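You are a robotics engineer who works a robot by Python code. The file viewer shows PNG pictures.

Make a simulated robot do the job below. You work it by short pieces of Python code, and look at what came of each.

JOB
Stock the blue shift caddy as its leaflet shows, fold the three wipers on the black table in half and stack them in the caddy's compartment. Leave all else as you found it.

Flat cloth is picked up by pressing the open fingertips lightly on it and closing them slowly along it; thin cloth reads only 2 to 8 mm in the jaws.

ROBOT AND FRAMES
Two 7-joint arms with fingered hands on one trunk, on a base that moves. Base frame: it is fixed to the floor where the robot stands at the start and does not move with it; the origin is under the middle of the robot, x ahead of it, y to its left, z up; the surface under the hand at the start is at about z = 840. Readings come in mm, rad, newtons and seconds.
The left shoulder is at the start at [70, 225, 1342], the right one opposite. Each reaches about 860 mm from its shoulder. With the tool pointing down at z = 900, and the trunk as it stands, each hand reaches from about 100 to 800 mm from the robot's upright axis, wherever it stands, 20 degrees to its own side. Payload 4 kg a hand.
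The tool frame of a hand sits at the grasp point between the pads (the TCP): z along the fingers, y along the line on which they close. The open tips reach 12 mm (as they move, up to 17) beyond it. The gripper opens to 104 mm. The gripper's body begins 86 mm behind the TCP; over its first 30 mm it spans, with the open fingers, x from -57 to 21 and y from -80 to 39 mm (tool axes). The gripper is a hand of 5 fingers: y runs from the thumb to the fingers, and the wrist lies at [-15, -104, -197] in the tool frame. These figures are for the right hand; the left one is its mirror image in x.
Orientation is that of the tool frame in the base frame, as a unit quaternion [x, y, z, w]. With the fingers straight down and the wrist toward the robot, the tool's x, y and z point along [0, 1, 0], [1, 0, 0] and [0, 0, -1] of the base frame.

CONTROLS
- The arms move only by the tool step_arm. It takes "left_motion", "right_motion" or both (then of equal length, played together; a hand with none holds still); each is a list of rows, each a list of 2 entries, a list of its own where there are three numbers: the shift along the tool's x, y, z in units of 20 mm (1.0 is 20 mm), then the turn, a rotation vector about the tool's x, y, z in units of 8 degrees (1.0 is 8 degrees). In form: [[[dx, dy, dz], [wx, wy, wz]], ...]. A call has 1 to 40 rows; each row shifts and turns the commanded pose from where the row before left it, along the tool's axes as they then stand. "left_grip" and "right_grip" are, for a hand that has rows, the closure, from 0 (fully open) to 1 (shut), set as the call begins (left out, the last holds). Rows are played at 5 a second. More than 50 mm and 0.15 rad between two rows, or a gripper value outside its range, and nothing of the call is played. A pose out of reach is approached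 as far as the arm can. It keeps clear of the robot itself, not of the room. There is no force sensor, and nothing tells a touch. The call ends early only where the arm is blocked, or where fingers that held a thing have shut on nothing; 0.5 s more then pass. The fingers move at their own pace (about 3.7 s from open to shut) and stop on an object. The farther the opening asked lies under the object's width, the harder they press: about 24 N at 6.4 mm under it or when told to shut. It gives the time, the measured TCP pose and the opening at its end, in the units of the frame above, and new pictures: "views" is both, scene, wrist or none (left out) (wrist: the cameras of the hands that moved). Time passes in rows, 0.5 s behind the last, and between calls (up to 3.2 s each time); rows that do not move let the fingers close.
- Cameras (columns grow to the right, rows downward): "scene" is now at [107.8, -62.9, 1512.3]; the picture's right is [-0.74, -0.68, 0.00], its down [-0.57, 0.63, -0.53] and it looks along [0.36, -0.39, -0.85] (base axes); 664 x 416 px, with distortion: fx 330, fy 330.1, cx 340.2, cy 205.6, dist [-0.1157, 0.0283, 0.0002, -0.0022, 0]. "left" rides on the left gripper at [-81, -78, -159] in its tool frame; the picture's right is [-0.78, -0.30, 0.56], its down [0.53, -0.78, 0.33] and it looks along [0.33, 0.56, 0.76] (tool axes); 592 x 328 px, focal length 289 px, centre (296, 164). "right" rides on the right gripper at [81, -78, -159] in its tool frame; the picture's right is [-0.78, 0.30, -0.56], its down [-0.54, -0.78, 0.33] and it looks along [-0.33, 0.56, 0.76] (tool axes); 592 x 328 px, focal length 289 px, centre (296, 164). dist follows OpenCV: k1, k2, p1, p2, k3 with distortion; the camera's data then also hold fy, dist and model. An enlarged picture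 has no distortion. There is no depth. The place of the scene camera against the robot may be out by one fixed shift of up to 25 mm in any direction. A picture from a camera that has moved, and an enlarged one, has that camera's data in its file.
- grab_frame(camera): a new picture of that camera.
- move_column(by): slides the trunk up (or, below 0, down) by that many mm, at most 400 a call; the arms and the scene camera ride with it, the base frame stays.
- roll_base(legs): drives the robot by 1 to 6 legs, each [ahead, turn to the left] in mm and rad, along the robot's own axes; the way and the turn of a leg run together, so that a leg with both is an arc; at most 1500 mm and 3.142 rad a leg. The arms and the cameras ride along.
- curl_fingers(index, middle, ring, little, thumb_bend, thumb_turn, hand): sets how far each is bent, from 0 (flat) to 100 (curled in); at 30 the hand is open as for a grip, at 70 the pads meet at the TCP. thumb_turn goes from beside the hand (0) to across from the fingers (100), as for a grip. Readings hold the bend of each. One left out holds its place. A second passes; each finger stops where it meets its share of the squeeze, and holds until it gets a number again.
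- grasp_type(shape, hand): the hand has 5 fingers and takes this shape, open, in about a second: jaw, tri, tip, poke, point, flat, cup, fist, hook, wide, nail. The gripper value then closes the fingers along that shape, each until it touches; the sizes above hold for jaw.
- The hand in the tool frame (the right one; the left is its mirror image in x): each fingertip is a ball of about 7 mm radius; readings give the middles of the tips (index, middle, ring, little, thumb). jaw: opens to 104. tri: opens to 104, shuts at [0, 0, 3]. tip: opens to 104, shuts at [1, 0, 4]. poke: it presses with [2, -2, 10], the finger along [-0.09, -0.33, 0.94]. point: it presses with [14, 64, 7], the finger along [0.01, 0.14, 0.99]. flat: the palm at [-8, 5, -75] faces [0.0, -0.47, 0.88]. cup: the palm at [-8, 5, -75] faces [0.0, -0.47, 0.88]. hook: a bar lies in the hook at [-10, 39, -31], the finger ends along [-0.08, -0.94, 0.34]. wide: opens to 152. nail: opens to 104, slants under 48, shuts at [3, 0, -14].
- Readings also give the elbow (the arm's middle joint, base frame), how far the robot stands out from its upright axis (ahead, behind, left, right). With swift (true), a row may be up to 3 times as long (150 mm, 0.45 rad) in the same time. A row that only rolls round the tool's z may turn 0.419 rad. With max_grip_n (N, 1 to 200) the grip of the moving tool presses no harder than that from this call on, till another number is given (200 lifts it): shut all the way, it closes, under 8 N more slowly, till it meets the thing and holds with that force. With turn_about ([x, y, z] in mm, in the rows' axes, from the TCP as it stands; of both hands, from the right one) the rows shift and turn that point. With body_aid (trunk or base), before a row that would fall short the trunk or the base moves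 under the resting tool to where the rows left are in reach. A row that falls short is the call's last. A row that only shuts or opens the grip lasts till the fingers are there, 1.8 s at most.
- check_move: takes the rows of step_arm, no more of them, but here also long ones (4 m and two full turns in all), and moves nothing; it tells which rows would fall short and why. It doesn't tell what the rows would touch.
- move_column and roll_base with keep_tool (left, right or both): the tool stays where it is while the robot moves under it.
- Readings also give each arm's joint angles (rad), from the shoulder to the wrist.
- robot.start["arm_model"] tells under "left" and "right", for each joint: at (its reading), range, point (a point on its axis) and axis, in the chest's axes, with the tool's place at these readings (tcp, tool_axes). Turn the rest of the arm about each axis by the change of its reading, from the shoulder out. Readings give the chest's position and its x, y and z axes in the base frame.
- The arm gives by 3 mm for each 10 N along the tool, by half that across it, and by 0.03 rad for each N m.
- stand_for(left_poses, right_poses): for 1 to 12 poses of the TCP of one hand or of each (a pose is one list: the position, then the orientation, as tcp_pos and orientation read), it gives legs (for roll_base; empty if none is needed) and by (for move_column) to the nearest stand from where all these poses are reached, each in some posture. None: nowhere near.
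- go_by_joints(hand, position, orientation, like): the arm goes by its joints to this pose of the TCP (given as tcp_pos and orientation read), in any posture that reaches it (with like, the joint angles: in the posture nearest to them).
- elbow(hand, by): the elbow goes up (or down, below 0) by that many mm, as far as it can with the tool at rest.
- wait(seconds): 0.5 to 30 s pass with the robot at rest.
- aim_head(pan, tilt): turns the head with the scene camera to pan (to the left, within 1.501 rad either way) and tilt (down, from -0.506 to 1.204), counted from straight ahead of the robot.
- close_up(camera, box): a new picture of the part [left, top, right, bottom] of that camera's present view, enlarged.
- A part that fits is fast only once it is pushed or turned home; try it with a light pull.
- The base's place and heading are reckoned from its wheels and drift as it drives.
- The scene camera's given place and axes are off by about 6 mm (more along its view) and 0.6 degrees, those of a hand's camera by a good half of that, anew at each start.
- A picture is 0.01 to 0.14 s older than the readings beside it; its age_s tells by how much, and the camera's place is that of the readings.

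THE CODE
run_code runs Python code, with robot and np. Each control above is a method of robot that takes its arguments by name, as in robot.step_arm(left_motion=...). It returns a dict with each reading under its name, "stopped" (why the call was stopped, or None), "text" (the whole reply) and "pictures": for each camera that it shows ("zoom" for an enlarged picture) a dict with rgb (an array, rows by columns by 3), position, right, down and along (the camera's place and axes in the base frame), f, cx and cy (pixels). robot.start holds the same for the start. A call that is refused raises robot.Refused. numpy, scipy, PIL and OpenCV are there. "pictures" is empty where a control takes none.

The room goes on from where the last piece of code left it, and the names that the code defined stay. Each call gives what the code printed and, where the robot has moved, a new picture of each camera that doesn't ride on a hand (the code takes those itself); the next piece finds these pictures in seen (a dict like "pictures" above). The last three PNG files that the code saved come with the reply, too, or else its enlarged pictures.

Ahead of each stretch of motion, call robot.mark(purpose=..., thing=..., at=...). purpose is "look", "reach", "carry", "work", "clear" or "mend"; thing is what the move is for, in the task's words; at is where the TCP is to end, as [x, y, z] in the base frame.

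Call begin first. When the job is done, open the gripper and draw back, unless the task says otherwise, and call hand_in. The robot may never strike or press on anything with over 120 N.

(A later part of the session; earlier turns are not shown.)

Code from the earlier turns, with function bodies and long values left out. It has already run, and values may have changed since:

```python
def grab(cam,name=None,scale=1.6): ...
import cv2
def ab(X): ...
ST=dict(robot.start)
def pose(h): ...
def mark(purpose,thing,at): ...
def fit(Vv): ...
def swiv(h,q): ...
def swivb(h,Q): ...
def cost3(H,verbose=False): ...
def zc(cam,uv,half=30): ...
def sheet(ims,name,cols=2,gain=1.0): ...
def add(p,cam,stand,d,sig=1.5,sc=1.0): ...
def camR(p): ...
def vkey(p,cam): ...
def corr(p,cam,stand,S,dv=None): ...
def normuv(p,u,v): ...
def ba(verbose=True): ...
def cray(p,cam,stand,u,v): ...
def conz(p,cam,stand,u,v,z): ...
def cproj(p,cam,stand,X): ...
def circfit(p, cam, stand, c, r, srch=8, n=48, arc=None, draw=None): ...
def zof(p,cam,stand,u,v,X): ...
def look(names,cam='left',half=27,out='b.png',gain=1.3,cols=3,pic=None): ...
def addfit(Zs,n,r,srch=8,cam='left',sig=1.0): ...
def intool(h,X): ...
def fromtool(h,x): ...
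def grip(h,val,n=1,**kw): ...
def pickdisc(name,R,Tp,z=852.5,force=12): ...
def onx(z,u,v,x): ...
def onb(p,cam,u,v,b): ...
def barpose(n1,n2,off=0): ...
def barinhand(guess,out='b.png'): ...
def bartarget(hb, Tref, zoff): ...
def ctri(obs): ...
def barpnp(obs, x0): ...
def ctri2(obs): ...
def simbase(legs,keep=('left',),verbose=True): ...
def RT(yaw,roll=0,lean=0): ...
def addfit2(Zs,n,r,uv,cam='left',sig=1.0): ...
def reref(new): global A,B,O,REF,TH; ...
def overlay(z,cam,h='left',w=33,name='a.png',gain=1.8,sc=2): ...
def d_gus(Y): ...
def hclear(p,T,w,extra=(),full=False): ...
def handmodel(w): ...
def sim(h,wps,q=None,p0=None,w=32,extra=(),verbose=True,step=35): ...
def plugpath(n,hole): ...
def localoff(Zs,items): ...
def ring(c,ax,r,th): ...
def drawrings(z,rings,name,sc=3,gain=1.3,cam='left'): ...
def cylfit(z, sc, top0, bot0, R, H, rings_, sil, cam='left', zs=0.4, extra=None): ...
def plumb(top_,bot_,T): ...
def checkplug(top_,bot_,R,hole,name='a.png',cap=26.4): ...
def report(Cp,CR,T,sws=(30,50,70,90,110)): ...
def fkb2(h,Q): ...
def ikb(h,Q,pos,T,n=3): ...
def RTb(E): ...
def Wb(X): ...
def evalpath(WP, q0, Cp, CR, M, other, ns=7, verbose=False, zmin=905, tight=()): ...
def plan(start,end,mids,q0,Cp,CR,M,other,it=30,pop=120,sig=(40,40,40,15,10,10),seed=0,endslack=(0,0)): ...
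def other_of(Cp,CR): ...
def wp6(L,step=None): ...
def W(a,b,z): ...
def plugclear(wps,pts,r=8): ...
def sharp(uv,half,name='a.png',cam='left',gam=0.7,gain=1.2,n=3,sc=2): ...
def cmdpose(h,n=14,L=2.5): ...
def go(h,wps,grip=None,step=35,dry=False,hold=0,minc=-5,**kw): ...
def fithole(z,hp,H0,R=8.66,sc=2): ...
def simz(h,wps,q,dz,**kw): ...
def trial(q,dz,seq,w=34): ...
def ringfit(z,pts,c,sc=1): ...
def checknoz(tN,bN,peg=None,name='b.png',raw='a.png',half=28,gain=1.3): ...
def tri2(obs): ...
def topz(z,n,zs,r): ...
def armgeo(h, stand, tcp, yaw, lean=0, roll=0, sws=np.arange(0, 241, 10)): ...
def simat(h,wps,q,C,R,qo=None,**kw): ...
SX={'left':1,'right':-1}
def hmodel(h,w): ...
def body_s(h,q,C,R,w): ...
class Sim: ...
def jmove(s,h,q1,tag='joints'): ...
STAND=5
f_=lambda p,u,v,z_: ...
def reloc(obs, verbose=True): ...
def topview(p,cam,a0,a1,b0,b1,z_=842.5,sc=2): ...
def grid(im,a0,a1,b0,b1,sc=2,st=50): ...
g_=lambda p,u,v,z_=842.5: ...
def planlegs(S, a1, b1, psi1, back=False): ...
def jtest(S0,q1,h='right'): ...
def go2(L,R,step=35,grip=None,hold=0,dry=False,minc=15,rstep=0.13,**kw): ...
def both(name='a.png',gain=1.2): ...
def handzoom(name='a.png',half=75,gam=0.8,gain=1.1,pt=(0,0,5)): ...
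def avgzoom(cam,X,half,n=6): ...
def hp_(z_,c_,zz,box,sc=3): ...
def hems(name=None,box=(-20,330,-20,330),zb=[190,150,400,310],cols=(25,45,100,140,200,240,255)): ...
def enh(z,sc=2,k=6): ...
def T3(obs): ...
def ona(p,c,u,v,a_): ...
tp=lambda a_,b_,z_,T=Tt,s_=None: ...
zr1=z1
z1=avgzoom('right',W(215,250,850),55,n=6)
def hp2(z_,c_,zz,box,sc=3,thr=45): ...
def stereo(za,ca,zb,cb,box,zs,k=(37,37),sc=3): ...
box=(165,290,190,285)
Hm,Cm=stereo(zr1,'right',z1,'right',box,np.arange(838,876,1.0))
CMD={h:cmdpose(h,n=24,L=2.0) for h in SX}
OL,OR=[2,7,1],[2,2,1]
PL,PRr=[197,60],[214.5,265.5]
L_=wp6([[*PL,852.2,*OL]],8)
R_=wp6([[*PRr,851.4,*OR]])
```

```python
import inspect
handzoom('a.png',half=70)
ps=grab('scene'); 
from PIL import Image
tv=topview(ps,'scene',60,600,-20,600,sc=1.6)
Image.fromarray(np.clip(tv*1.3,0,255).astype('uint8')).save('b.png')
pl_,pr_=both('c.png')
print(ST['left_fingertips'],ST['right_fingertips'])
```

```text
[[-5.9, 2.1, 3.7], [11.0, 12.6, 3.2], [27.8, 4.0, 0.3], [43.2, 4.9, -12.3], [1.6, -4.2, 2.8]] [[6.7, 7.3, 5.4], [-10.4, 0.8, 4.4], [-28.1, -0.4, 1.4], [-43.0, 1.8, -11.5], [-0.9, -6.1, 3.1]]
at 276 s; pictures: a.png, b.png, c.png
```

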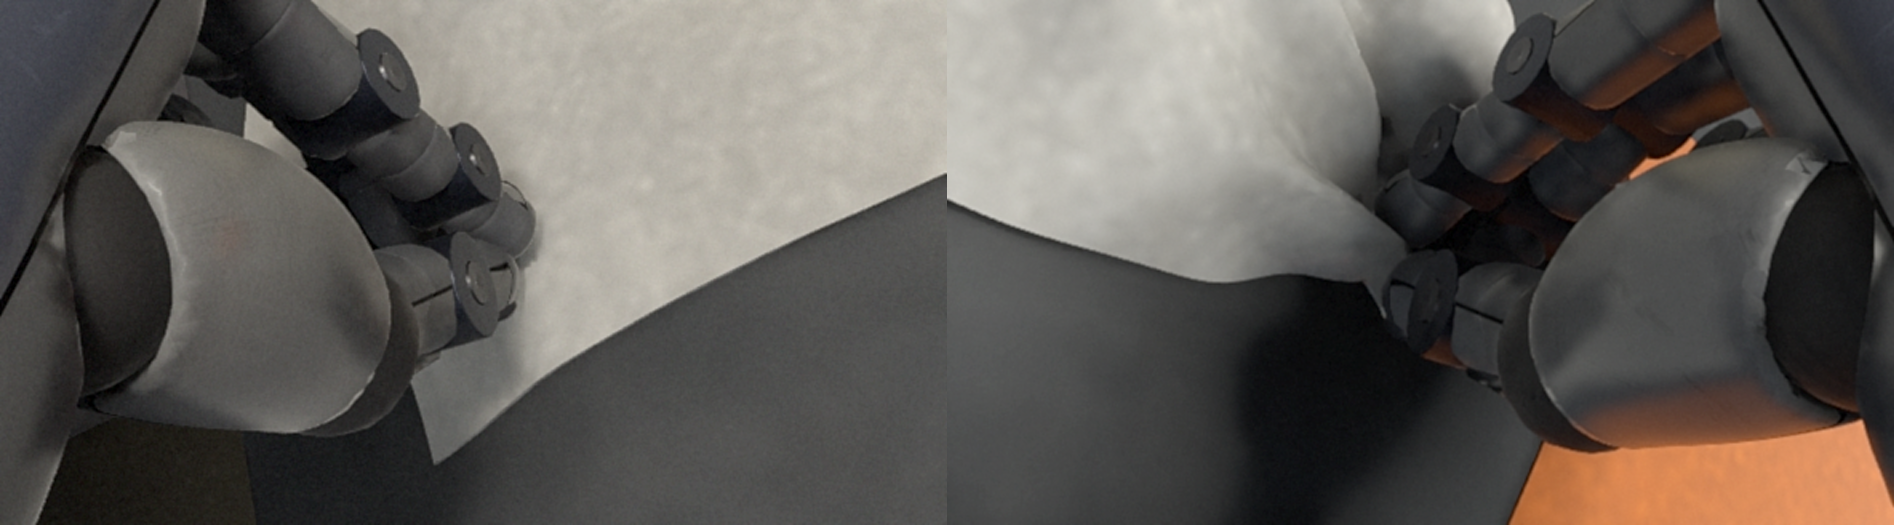

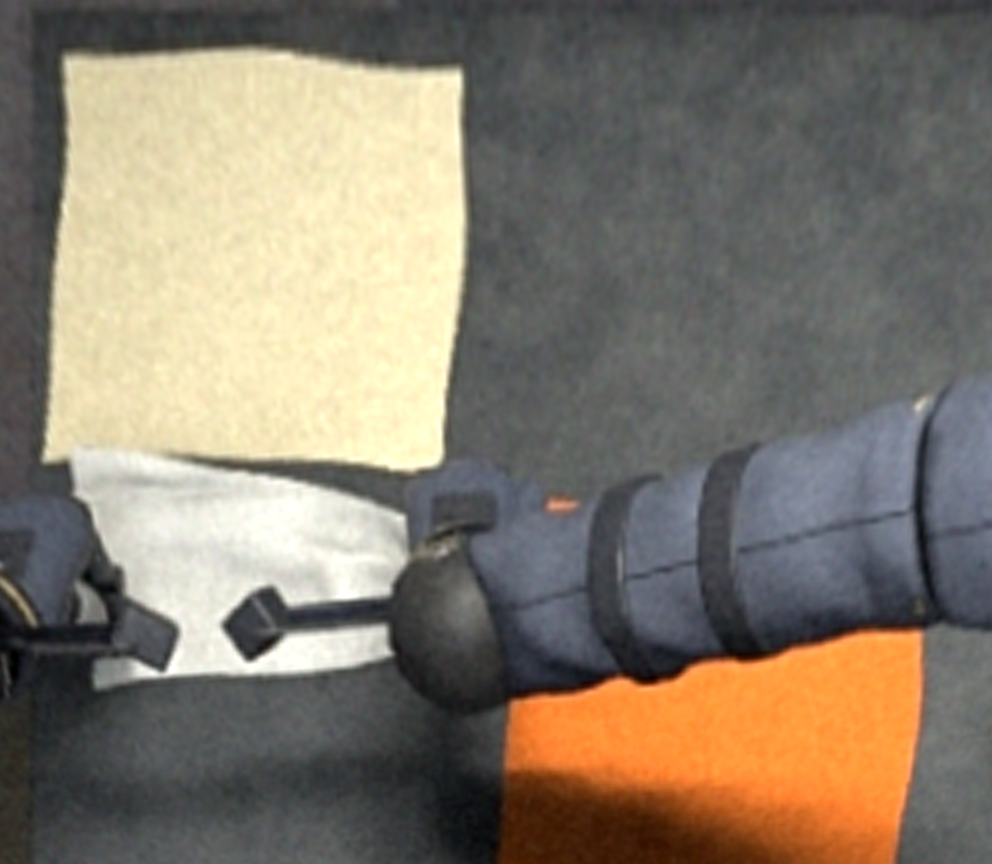

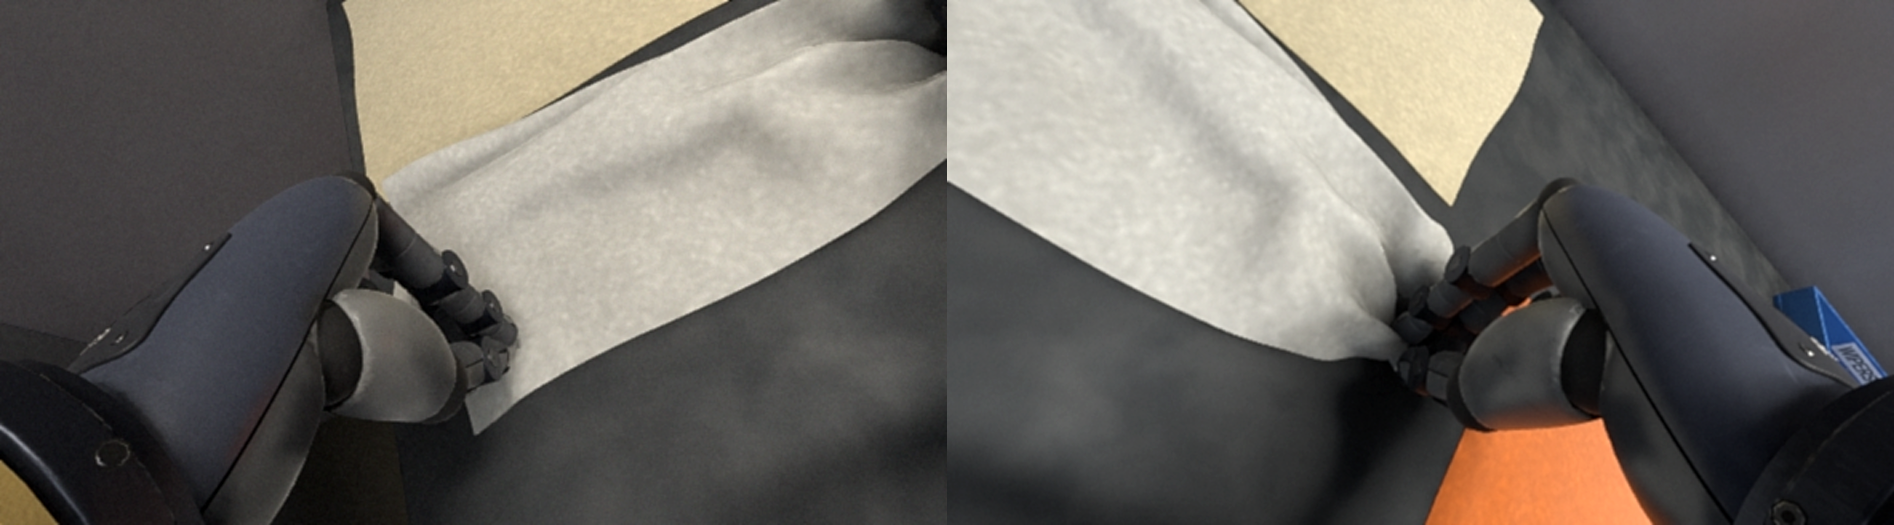

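```python
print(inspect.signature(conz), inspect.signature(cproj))
for (u,v) in [(475,434),(515,398),(600,352),(700,303),(800,255),(870,218),(465,395),(383,188),(395,288)]:
    X=conz(pl_,'left',STAND,u/1.6-0.2,v/1.6-0.2,843.5); print((u,v),ab(X).round(1))
tv=topview(pl_,'left',120,360,0,300,z_=843.5,sc=3)
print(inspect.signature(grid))
Image.fromarray(tv).save('a.png')
for h in SX:
    p,T=pose(h); print(h,[ab(p+T@np.array(t)).round(1).tolist() for t in ST[h+'_fingertips']])
```

```text
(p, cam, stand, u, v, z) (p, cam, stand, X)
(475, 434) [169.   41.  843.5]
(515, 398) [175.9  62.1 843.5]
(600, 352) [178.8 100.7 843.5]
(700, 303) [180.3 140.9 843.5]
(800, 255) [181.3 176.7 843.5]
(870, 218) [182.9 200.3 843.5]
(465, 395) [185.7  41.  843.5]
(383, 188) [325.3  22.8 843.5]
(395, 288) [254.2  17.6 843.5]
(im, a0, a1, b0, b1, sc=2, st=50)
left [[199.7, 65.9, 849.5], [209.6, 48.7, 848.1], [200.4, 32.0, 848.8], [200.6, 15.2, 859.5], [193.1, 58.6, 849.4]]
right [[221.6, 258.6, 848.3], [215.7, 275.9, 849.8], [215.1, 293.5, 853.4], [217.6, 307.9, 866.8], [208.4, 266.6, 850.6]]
at 276 s; pictures: a.png
```

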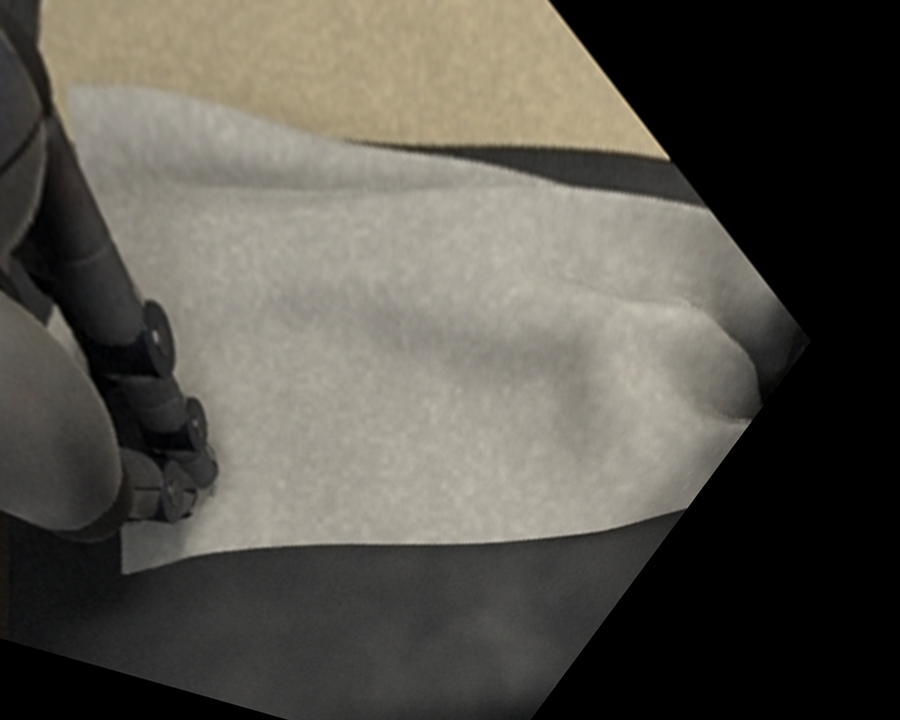

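```python
OL=[2,5,1]
mark('mend','white wiper',W(205,60,857.5))
S=Sim(); S.w['left']=36; S.arms(wp6([[205,60,857.5]+OL]),[CMD['right']])
r=go('left',wp6([[198,59.7,858.5,2,6.5,1],[205,60,857.5]+OL]),grip=1-37/104,hold=5)
p,T=pose('left'); print([ab(p+T@np.array(t)).round(1).tolist() for t in ST['left_fingertips']])
handzoom('a.png',half=70)
```

```text
arms0 | stand [-286.0, 292.0, 1435.0] 4 err 0
    l [205, 60, 857] y2 leaf/wall/oth/body/lim/sv/q6 [470, 334, 2, 230, 84, 31, 106] sw 98 [0.81, 0.7, -1.73, 1.45, 0.06, -0.64, 1.67]
    r [215, 265, 851] y2 leaf/wall/oth/body/lim/sv/q6 [132, 333, 2, 177, 55, 40, 66] sw 91 [0.94, 0.15, -1.98, 1.22, 0.25, -1.04, 1.86]
predict left 7 rows; leaflet (464, 'cam') wall (341, 'fing') err 0 elbow [ -59. -150. 1250.] [0.81, 0.7, -1.72, 1.45, 0.06, -0.64, 1.67]
left abz [205.9  59.6 857.9] yaw 2.0 tilt 5.1 w 36.5 q [0.81, 0.7, -1.72, 1.44, 0.06, -0.64, 1.66] ((465, 'cam'), (339, 'fing'), array([ -59., -150., 1250.])) chest z 1435.0
meas-cmd [0.9, 0.1, 0.4]
[[231.9, 65.5, 855.3], [231.4, 48.9, 853.6], [230.9, 31.0, 855.6], [232.1, 16.3, 866.9], [178.5, 60.9, 854.4]]
at 277 s; pictures: scene, a.png
```

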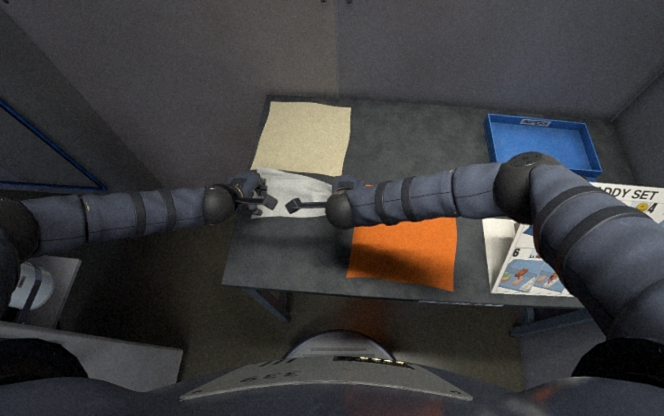

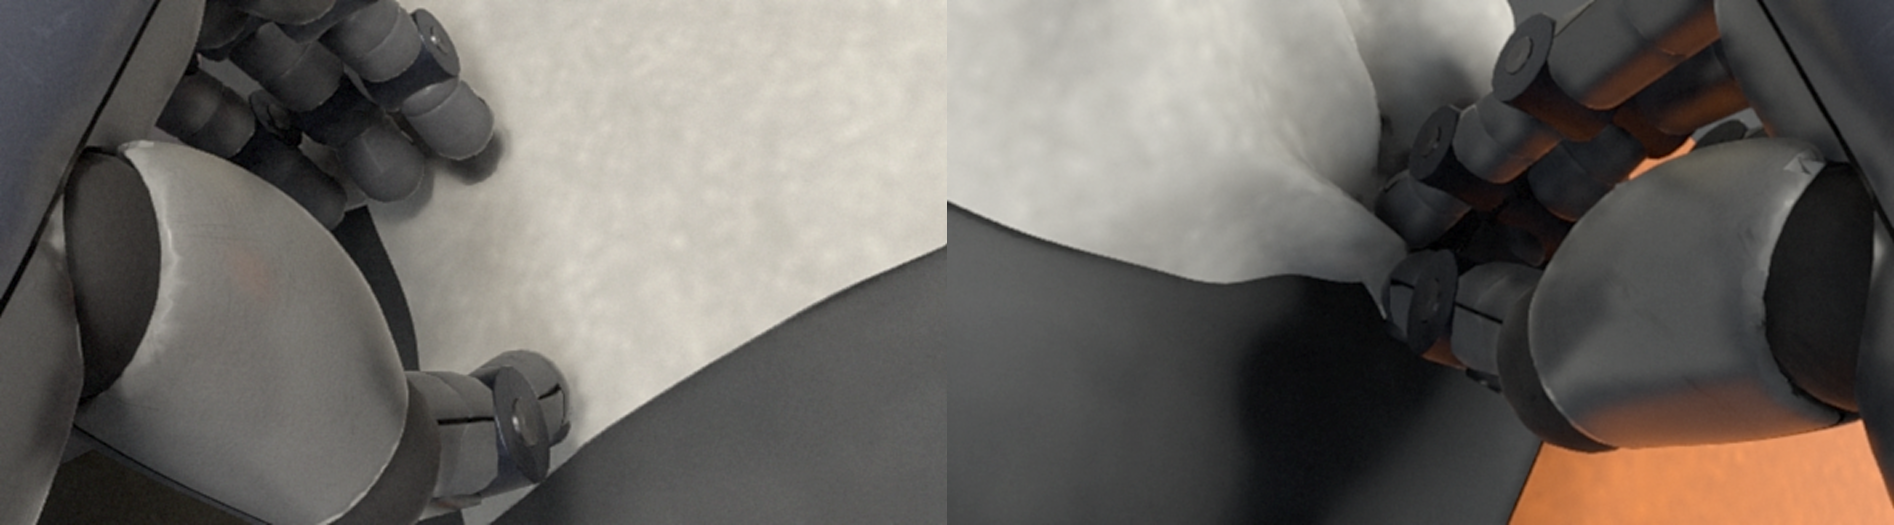

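```python
pl_=grab('left')
z=zc('left',cproj(pl_,'left',STAND,W(215,45,843))[0],45)
tv=topview(z,'left',150,270,0,120,z_=843,sc=7)
tv=np.clip((tv/255)**0.7*255*1.1,0,255).astype('uint8')
Image.fromarray(grid(tv,150,270,0,120,sc=7,st=10)).save('a.png')
Image.fromarray(np.clip((z['rgb']/255)**0.7*280,0,255).astype('uint8')).resize((1184,656),Image.BICUBIC).save('b.png')
```

```text
at 277 s; pictures: a.png, b.png
```

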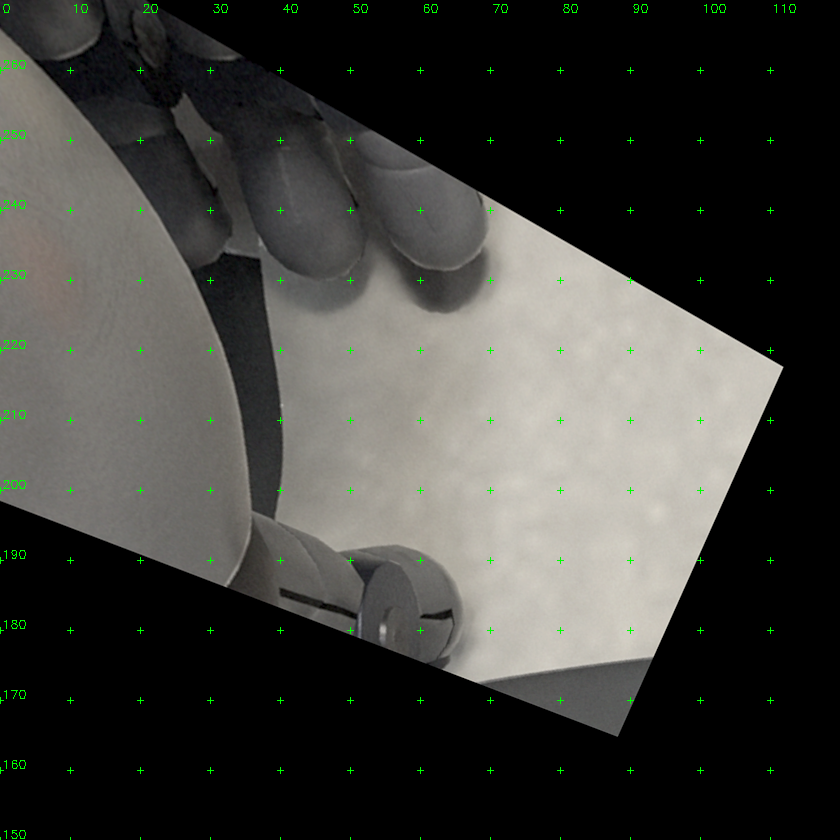

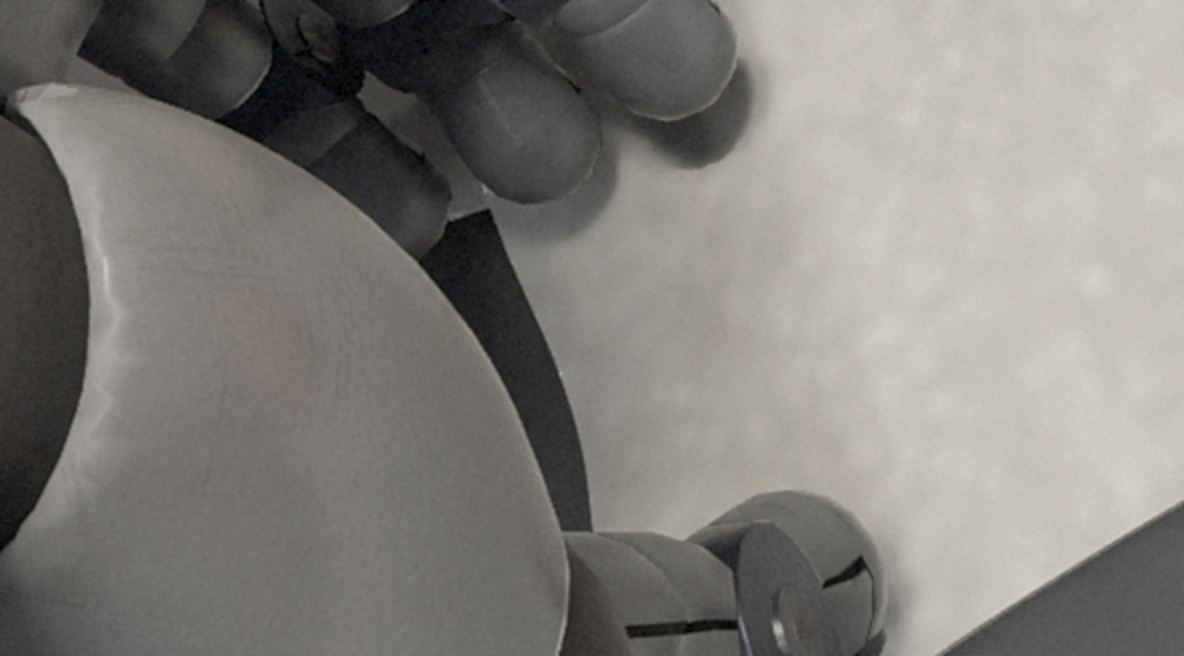

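```python
mark('reach','white wiper',W(202,60,850.6))
r=go('left',wp6([[201.5,60,850.6]+OL]),grip=1.0,hold=12,max_grip_n=7.5)
print(r.get('stopped'),ST['left_fingertips'])
handzoom('a.png',half=70)
```

```text
predict left 13 rows; leaflet (464, 'cam') wall (344, 'fing') err 0 elbow [ -61. -148. 1245.] [0.79, 0.7, -1.71, 1.43, 0.04, -0.63, 1.68]
left abz [203.3  59.5 852.2] yaw 2.0 tilt 5.1 w 1.3 q [0.79, 0.7, -1.71, 1.43, 0.04, -0.63, 1.67] ((465, 'cam'), (342, 'fing'), array([ -62., -149., 1246.])) chest z 1435.0
meas-cmd [1.8, -0.1, 1.6]
None [[-4.5, -0.1, 4.3], [11.1, 3.3, 2.6], [26.8, 0.1, 0.5], [42.2, 2.4, -12.1], [-0.4, -8.5, 1.6]]
at 280 s; pictures: scene, a.png
```

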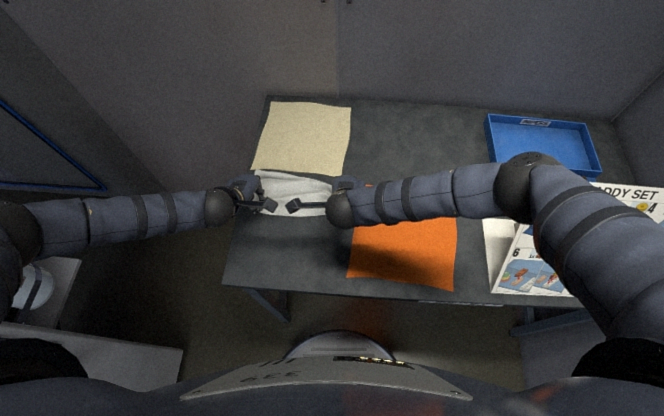

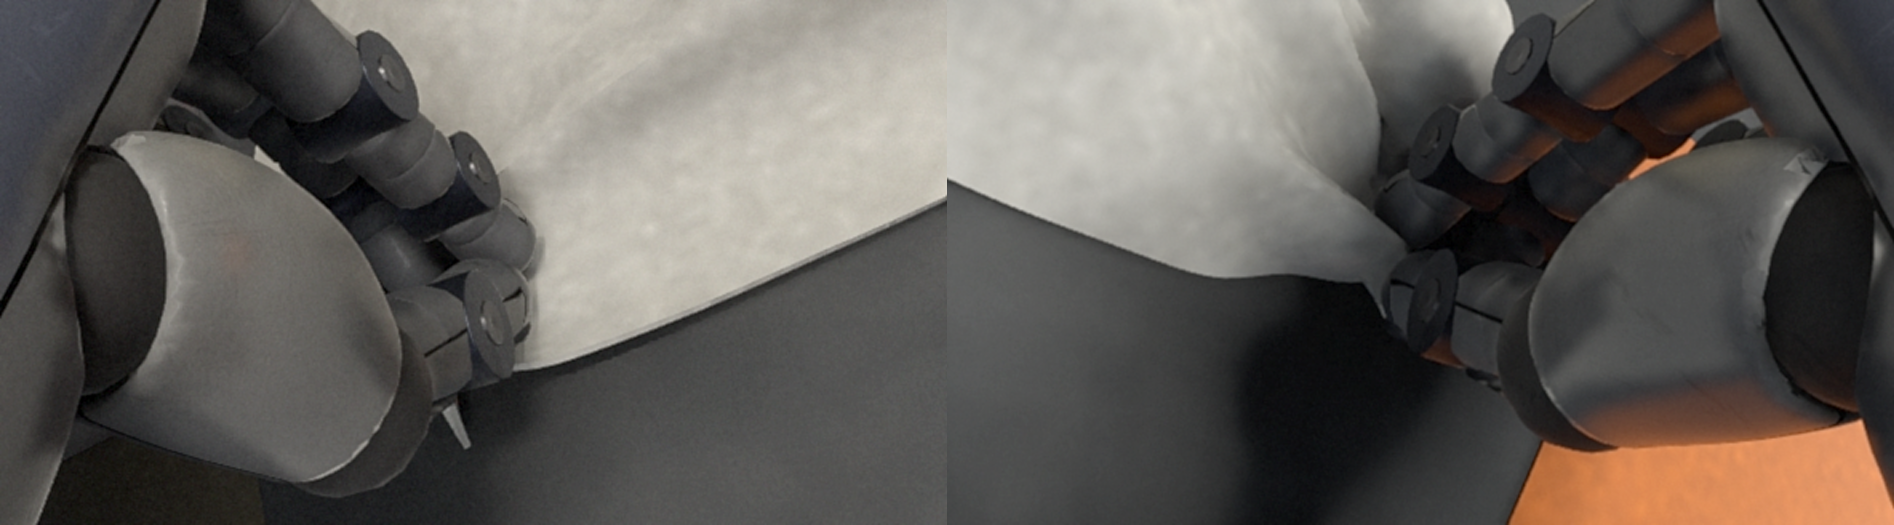

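```python
pl_=grab('left')
z=zc('left',cproj(pl_,'left',STAND,fromtool('left',(0,-8,5)))[0],48)
Image.fromarray(np.clip((z['rgb']/255)**0.65*280,0,255).astype('uint8')).resize((1480,820),Image.BICUBIC).save('a.png')
pl_,pr_=both('c.png')
ps=grab('scene'); z=zc('scene',cproj(ps,'scene',STAND,W(220,100,850))[0],55)
Image.fromarray(np.clip((z['rgb']/255)**0.8*280,0,255).astype('uint8')).resize((1328,832),Image.BICUBIC).save('b.png')
for h in SX:
    p,T=pose(h); print(h,[ab(p+T@np.array(t)).round(1).tolist() for t in ST[h+'_fingertips']])
print({k:v for k,v in ST.items() if 'bend' in k or 'finger' in k or 'width' in k})
```

```text
left [[203.4, 64.3, 848.3], [206.3, 48.5, 848.7], [202.5, 32.8, 849.4], [204.0, 16.3, 860.6], [194.8, 60.3, 850.5]]
right [[221.6, 258.7, 848.3], [215.7, 277.0, 851.3], [215.1, 293.6, 853.4], [217.6, 308.0, 866.8], [208.7, 266.7, 850.4]]
{'left_gripper_width': 1.3, 'left_bend': [71.0, 71.0, 72.0, 72.0, 67.0, 100.0], 'left_fingertips': [[-4.5, -0.1, 4.3], [11.1, 3.3, 2.6], [26.8, 0.1, 0.5], [42.2, 2.4, -12.1], [-0.4, -8.5, 1.6]], 'right_gripper_width': 0.0, 'right_bend': [67.0, 72.0, 72.0, 72.0, 70.0, 100.0], 'right_fingertips': [[6.7, 7.3, 5.4], [-11.4, 0.8, 2.9], [-28.1, -0.4, 1.4], [-43.0, 1.8, -11.5], [-0.9, -5.9, 3.3]]}
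at 280 s; pictures: a.png, c.png, b.png
```

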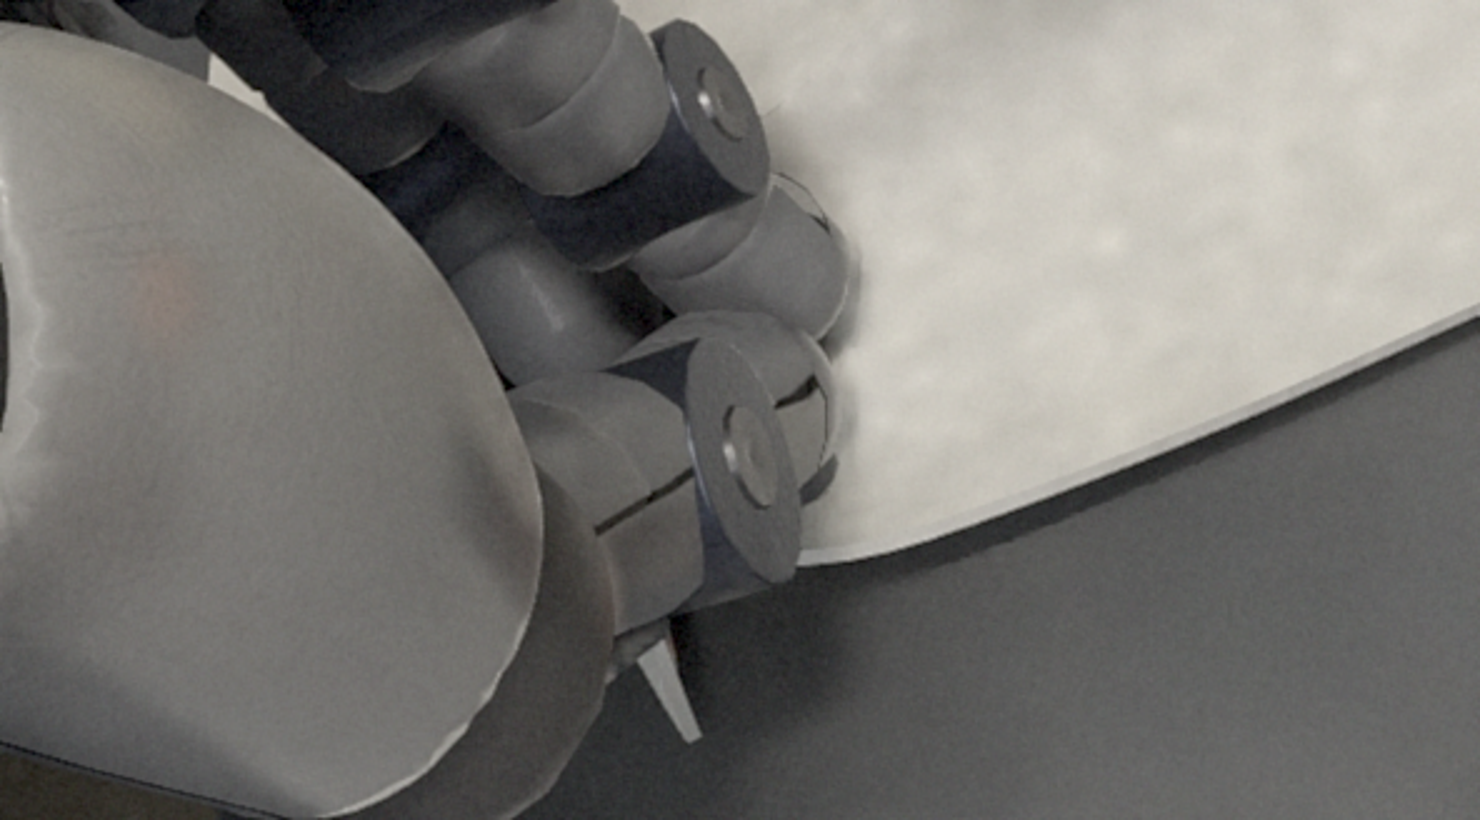

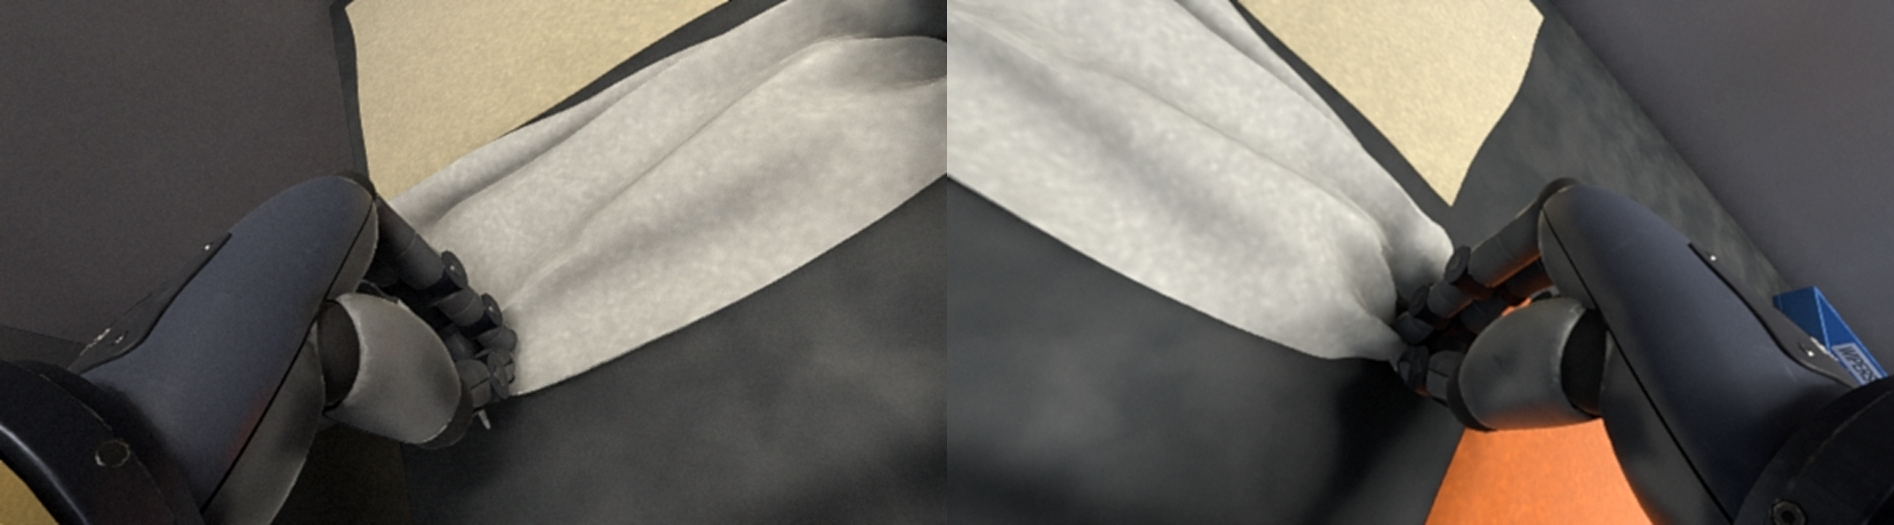

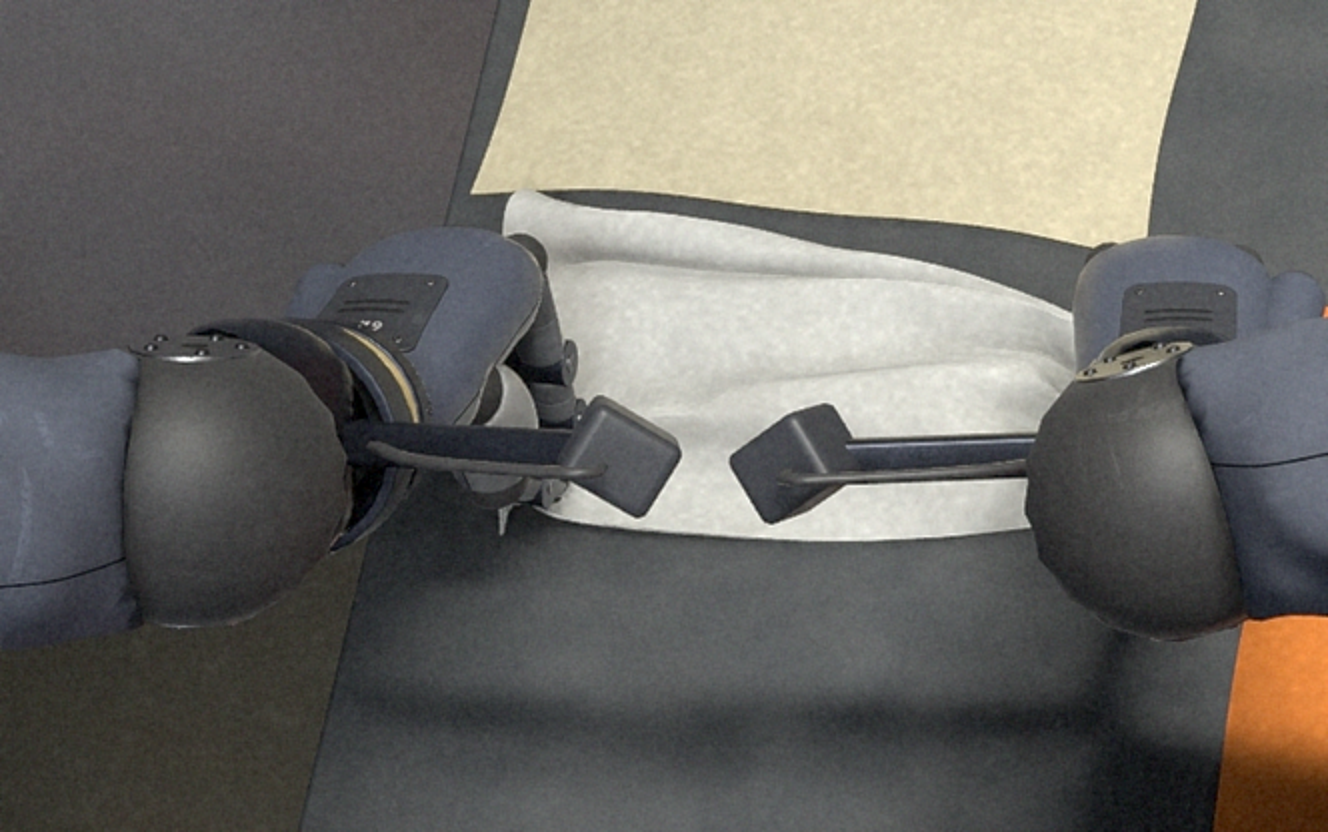

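```python
mark('carry','white wiper',W(210,60,880))
OR=[2,2,1]
r=go2(wp6([[205,60,858]+OL],4)+wp6([[214,60,880]+OL],8),wp6([[215,265,858]+OR],4)+wp6([[219,265,880]+OR],8))
print(r.get('stopped'))
handzoom('a.png',half=70); pl_,pr_=both('c.png')
```

```text
6 rows; predicted {'left': ([470, 334, -1, 229, 84, 31, 103], 97, [0.86, 0.73, -1.73, 1.5, 0.13, -0.67, 1.62]), 'right': ([132, 329, -1, 180, 56, 40, 60], 91, [0.99, 0.18, -1.97, 1.32, 0.29, -1.1, 1.83])} err 0
left [213.9, 60.7, 879.4] w 0.0 sw 97 [0.84, 0.73, -1.72, 1.5, 0.12, -0.67, 1.61] meas-cmd [-0.3, -0.6, -0.6] [[-6.3, -1.6, 3.4], [11.3, 2.4, 4.0], [26.8, 0.1, 0.5], [42.2, 2.4, -12.1], [0.4, -9.7, 1.6]]
right [219.1, 265.1, 879.7] w 0.0 sw 92 [1.0, 0.18, -1.98, 1.32, 0.3, -1.09, 1.84] meas-cmd [0.1, -0.2, -0.3] [[6.7, 7.3, 5.4], [-11.9, 1.4, 3.2], [-28.1, -0.4, 1.4], [-43.0, 1.8, -11.5], [-0.9, -5.9, 3.3]]
None
at 283 s; pictures: scene, a.png, c.png
```

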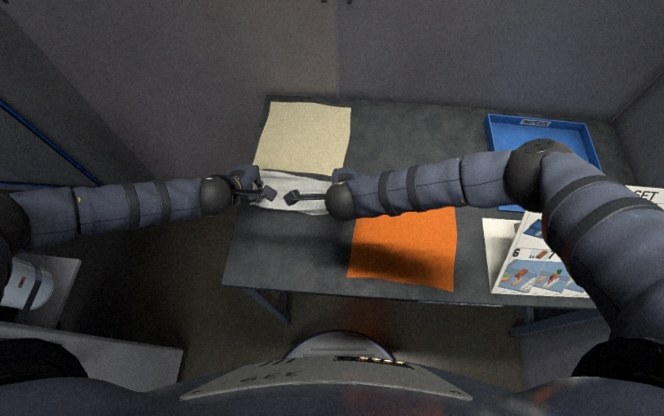

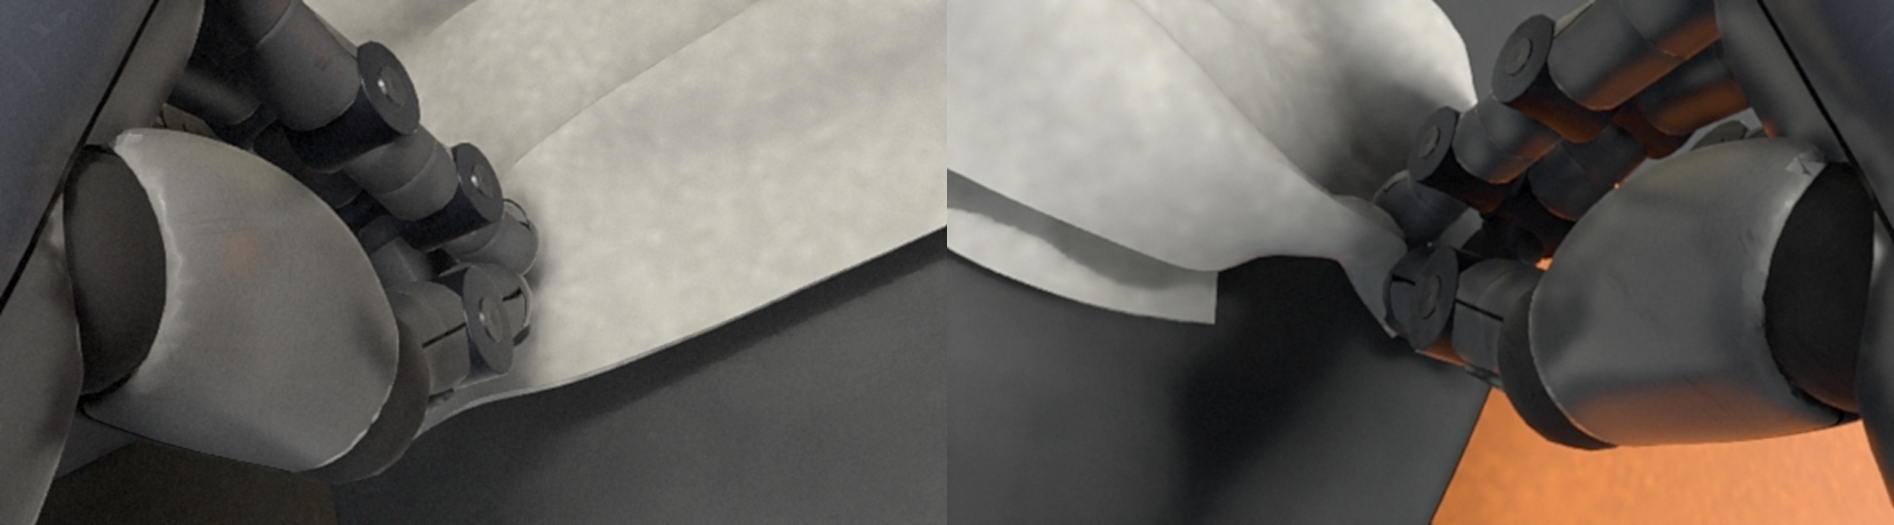

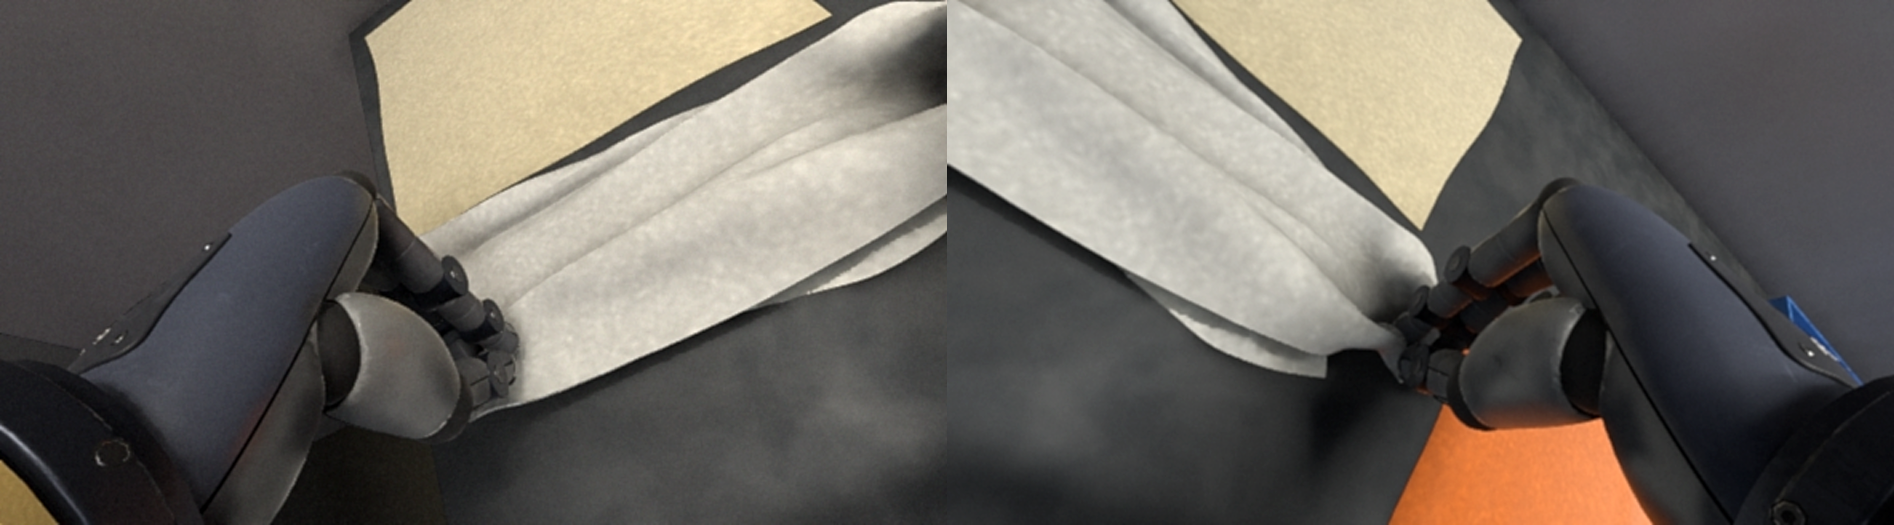

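```python
S=Sim()
Ll=wp6([[235,60,970,2,6,1],[225,60,1090,2,7,3],[190,60,1175,2,8,5]]); Rl=wp6([[235,265,970,2,1,1],[225,265,1090,2,0,3],[190,265,1175,2,0,5]])
S.arms(Ll,Rl)
legs=planlegs(S,-285,600,30,back=True); print(legs)
S1=Sim(S); S1.base(legs+[[127,-0.7]])
S2=Sim(S1)
S2.arms(wp6([[430,560,1170,-10,8,5],[410,728,1150,-20,8,5],[385,728,1075,-20,8,3],[505,728,975,-20,8,0],[450,728,945,-20,8,0],[400,728,880,-20,8,0]]),
        wp6([[430,765,1170,-10,0,5],[410,933,1150,-20,0,5],[385,933,1075,-20,0,3],[505,933,975,-20,0,0],[450,933,945,-20,0,0],[400,933,880,-20,0,0]]))
```

```text
arms0 | stand [-285.0, 291.0, 1436.0] 4 err 0
    l [235, 60, 970] y2 leaf/wall/oth/body/lim/sv/q6 [471, 313, 1, 240, 81, 32, 93] sw 97 [1.04, 0.83, -1.73, 1.71, 0.35, -0.77, 1.48]
    r [235, 265, 970] y2 leaf/wall/oth/body/lim/sv/q6 [135, 313, 1, 195, 60, 42, 49] sw 92 [1.16, 0.27, -1.91, 1.57, 0.42, -1.21, 1.77]
arms1 | stand [-285.0, 291.0, 1436.0] 4 err 0
    l [225, 60, 1090] y2 leaf/wall/oth/body/lim/sv/q6 [478, 315, 6, 251, 50, 33, 77] sw 94 [1.24, 0.99, -1.69, 2.01, 0.54, -0.93, 1.4]
    r [225, 265, 1090] y2 leaf/wall/oth/body/lim/sv/q6 [158, 314, 6, 215, 59, 45, 28] sw 92 [1.34, 0.36, -1.81, 1.87, 0.56, -1.42, 1.75]
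arms2 | stand [-285.0, 291.0, 1436.0] 4 err 0
    l [190, 60, 1175] y2 leaf/wall/oth/body/lim/sv/q6 [509, 332, 12, 224, 26, 35, 64] sw 92 [1.37, 1.13, -1.63, 2.25, 0.67, -1.06, 1.37]
    r [190, 265, 1175] y2 leaf/wall/oth/body/lim/sv/q6 [205, 331, 12, 189, 39, 48, 8] sw 91 [1.46, 0.37, -1.71, 2.08, 0.68, -1.62, 1.79]
[[0, 1.4978669804792757], [-308.6115978522864, 0], [0, -1.0472849062174663]]
leg | stand [-285.0, 291.0, 1436.0] 90 err 0
    l [-481, -199, 1175] y88 leaf/wall/oth/body/lim/sv/q6 [562, 376, 14, 224, 26, 35, 64] sw 92 [1.37, 1.13, -1.63, 2.25, 0.67, -1.06, 1.37]
    r [-277, -184, 1175] y88 leaf/wall/oth/body/lim/sv/q6 [238, 314, 14, 189, 39, 50, 8] sw 91 [1.46, 0.37, -1.71, 2.08, 0.68, -1.62, 1.79]
leg | stand [-285.0, 600.0, 1436.0] 90 err 0
    l [-481, 109, 1175] y88 leaf/wall/oth/body/lim/sv/q6 [693, 530, 14, 224, 26, 35, 64] sw 92 [1.37, 1.13, -1.63, 2.25, 0.67, -1.06, 1.37]
    r [-277, 124, 1175] y88 leaf/wall/oth/body/lim/sv/q6 [349, 490, 14, 189, 39, 50, 8] sw 91 [1.46, 0.37, -1.71, 2.08, 0.68, -1.62, 1.79]
leg | stand [-285.0, 600.0, 1436.0] 30 err 0
    l [42, 185, 1175] y28 leaf/wall/oth/body/lim/sv/q6 [436, 518, 14, 224, 26, 35, 64] sw 92 [1.37, 1.13, -1.63, 2.25, 0.67, -1.06, 1.37]
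    r [131, 369, 1175] y28 leaf/wall/oth/body/lim/sv/q6 [231, 300, 14, 189, 39, 50, 8] sw 91 [1.46, 0.37, -1.71, 2.08, 0.68, -1.62, 1.79]
leg | stand [-162.0, 579.0, 1436.0] -10 err 0
    l [355, 472, 1175] y-12 leaf/wall/oth/body/lim/sv/q6 [238, 193, 14, 224, 26, 35, 64] sw 92 [1.37, 1.13, -1.63, 2.25, 0.67, -1.06, 1.37]
    r [305, 670, 1175] y-12 leaf/wall/oth/body/lim/sv/q6 [124, 93, 14, 189, 39, 50, 8] sw 91 [1.46, 0.37, -1.71, 2.08, 0.68, -1.62, 1.79]
arms0 | stand [-162.0, 579.0, 1436.0] -10 err 0
    l [430, 560, 1170] y-10 leaf/wall/oth/body/lim/sv/q6 [237, 119, 13, 229, 30, 36, 59] sw 90 [1.39, 0.76, -1.6, 1.91, 0.71, -1.11, 1.4]
    r [430, 765, 1170] y-10 leaf/wall/oth/body/lim/sv/q6 [148, 51, 13, 205, 44, 41, 14] sw 94 [1.49, 0.52, -1.71, 1.71, 0.75, -1.2, 1.4]
arms1 | stand [-162.0, 579.0, 1436.0] -10 err 0
    l [410, 728, 1150] y-20 leaf/wall/oth/body/lim/sv/q6 [213, 121, 23, 247, 62, 39, 57] sw 87 [1.36, 0.32, -1.62, 1.62, 0.68, -1.11, 1.39]
    r [410, 933, 1150] y-20 leaf/wall/oth/body/lim/sv/q6 [211, -27, 23, 269, 76, 38, 51] sw 97 [1.47, 0.87, -1.73, 1.73, 0.73, -1.06, 1.33]
arms2 | stand [-162.0, 579.0, 1436.0] -10 err 0
    l [385, 728, 1075] y-20 leaf/wall/oth/body/lim/sv/q6 [156, 142, 39, 234, 69, 39, 61] sw 86 [1.24, 0.29, -1.68, 1.59, 0.56, -1.06, 1.47]
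    r [385, 933, 1075] y-20 leaf/wall/oth/body/lim/sv/q6 [145, -27, 39, 291, 78, 36, 66] sw 99 [1.34, 0.86, -1.78, 1.71, 0.61, -0.99, 1.43]
arms3 | stand [-162.0, 579.0, 1436.0] -10 err 0
    l [505, 728, 975] y-20 leaf/wall/oth/body/lim/sv/q6 [157, 37, 39, 219, 42, 16, 70] sw 89 [1.14, 0.01, -1.7, 0.71, 0.93, -0.59, 0.94]
    r [505, 933, 975] y-20 leaf/wall/oth/body/lim/sv/q6 [119, -17, 39, 265, 77, 18, 75] sw 102 [1.2, 0.39, -1.79, 0.81, 0.91, -0.64, 1.07]
arms4 | stand [-162.0, 579.0, 1436.0] -10 err 0
    l [450, 728, 945] y-20 leaf/wall/oth/body/lim/sv/q6 [132, 51, 39, 212, 44, 17, 105] sw 88 [1.08, 0.09, -1.75, 0.95, 0.66, -0.65, 1.25]
    r [450, 933, 945] y-20 leaf/wall/oth/body/lim/sv/q6 [83, 54, 39, 266, 75, 20, 103] sw 103 [1.15, 0.53, -1.81, 1.07, 0.68, -0.67, 1.33]
arms5 | stand [-162.0, 579.0, 1436.0] -10 err 0
    l [400, 728, 880] y-20 leaf/wall/oth/body/lim/sv/q6 [76, 102, 39, 183, 47, 23, 105] sw 85 [0.94, 0.07, -1.77, 0.93, 0.43, -0.62, 1.42]
    r [400, 933, 880] y-20 leaf/wall/oth/body/lim/sv/q6 [17, 50, 39, 255, 75, 24, 104] sw 103 [1.01, 0.55, -1.81, 1.09, 0.45, -0.63, 1.52]
at 283 s; pictures: none, as the robot has not moved
```

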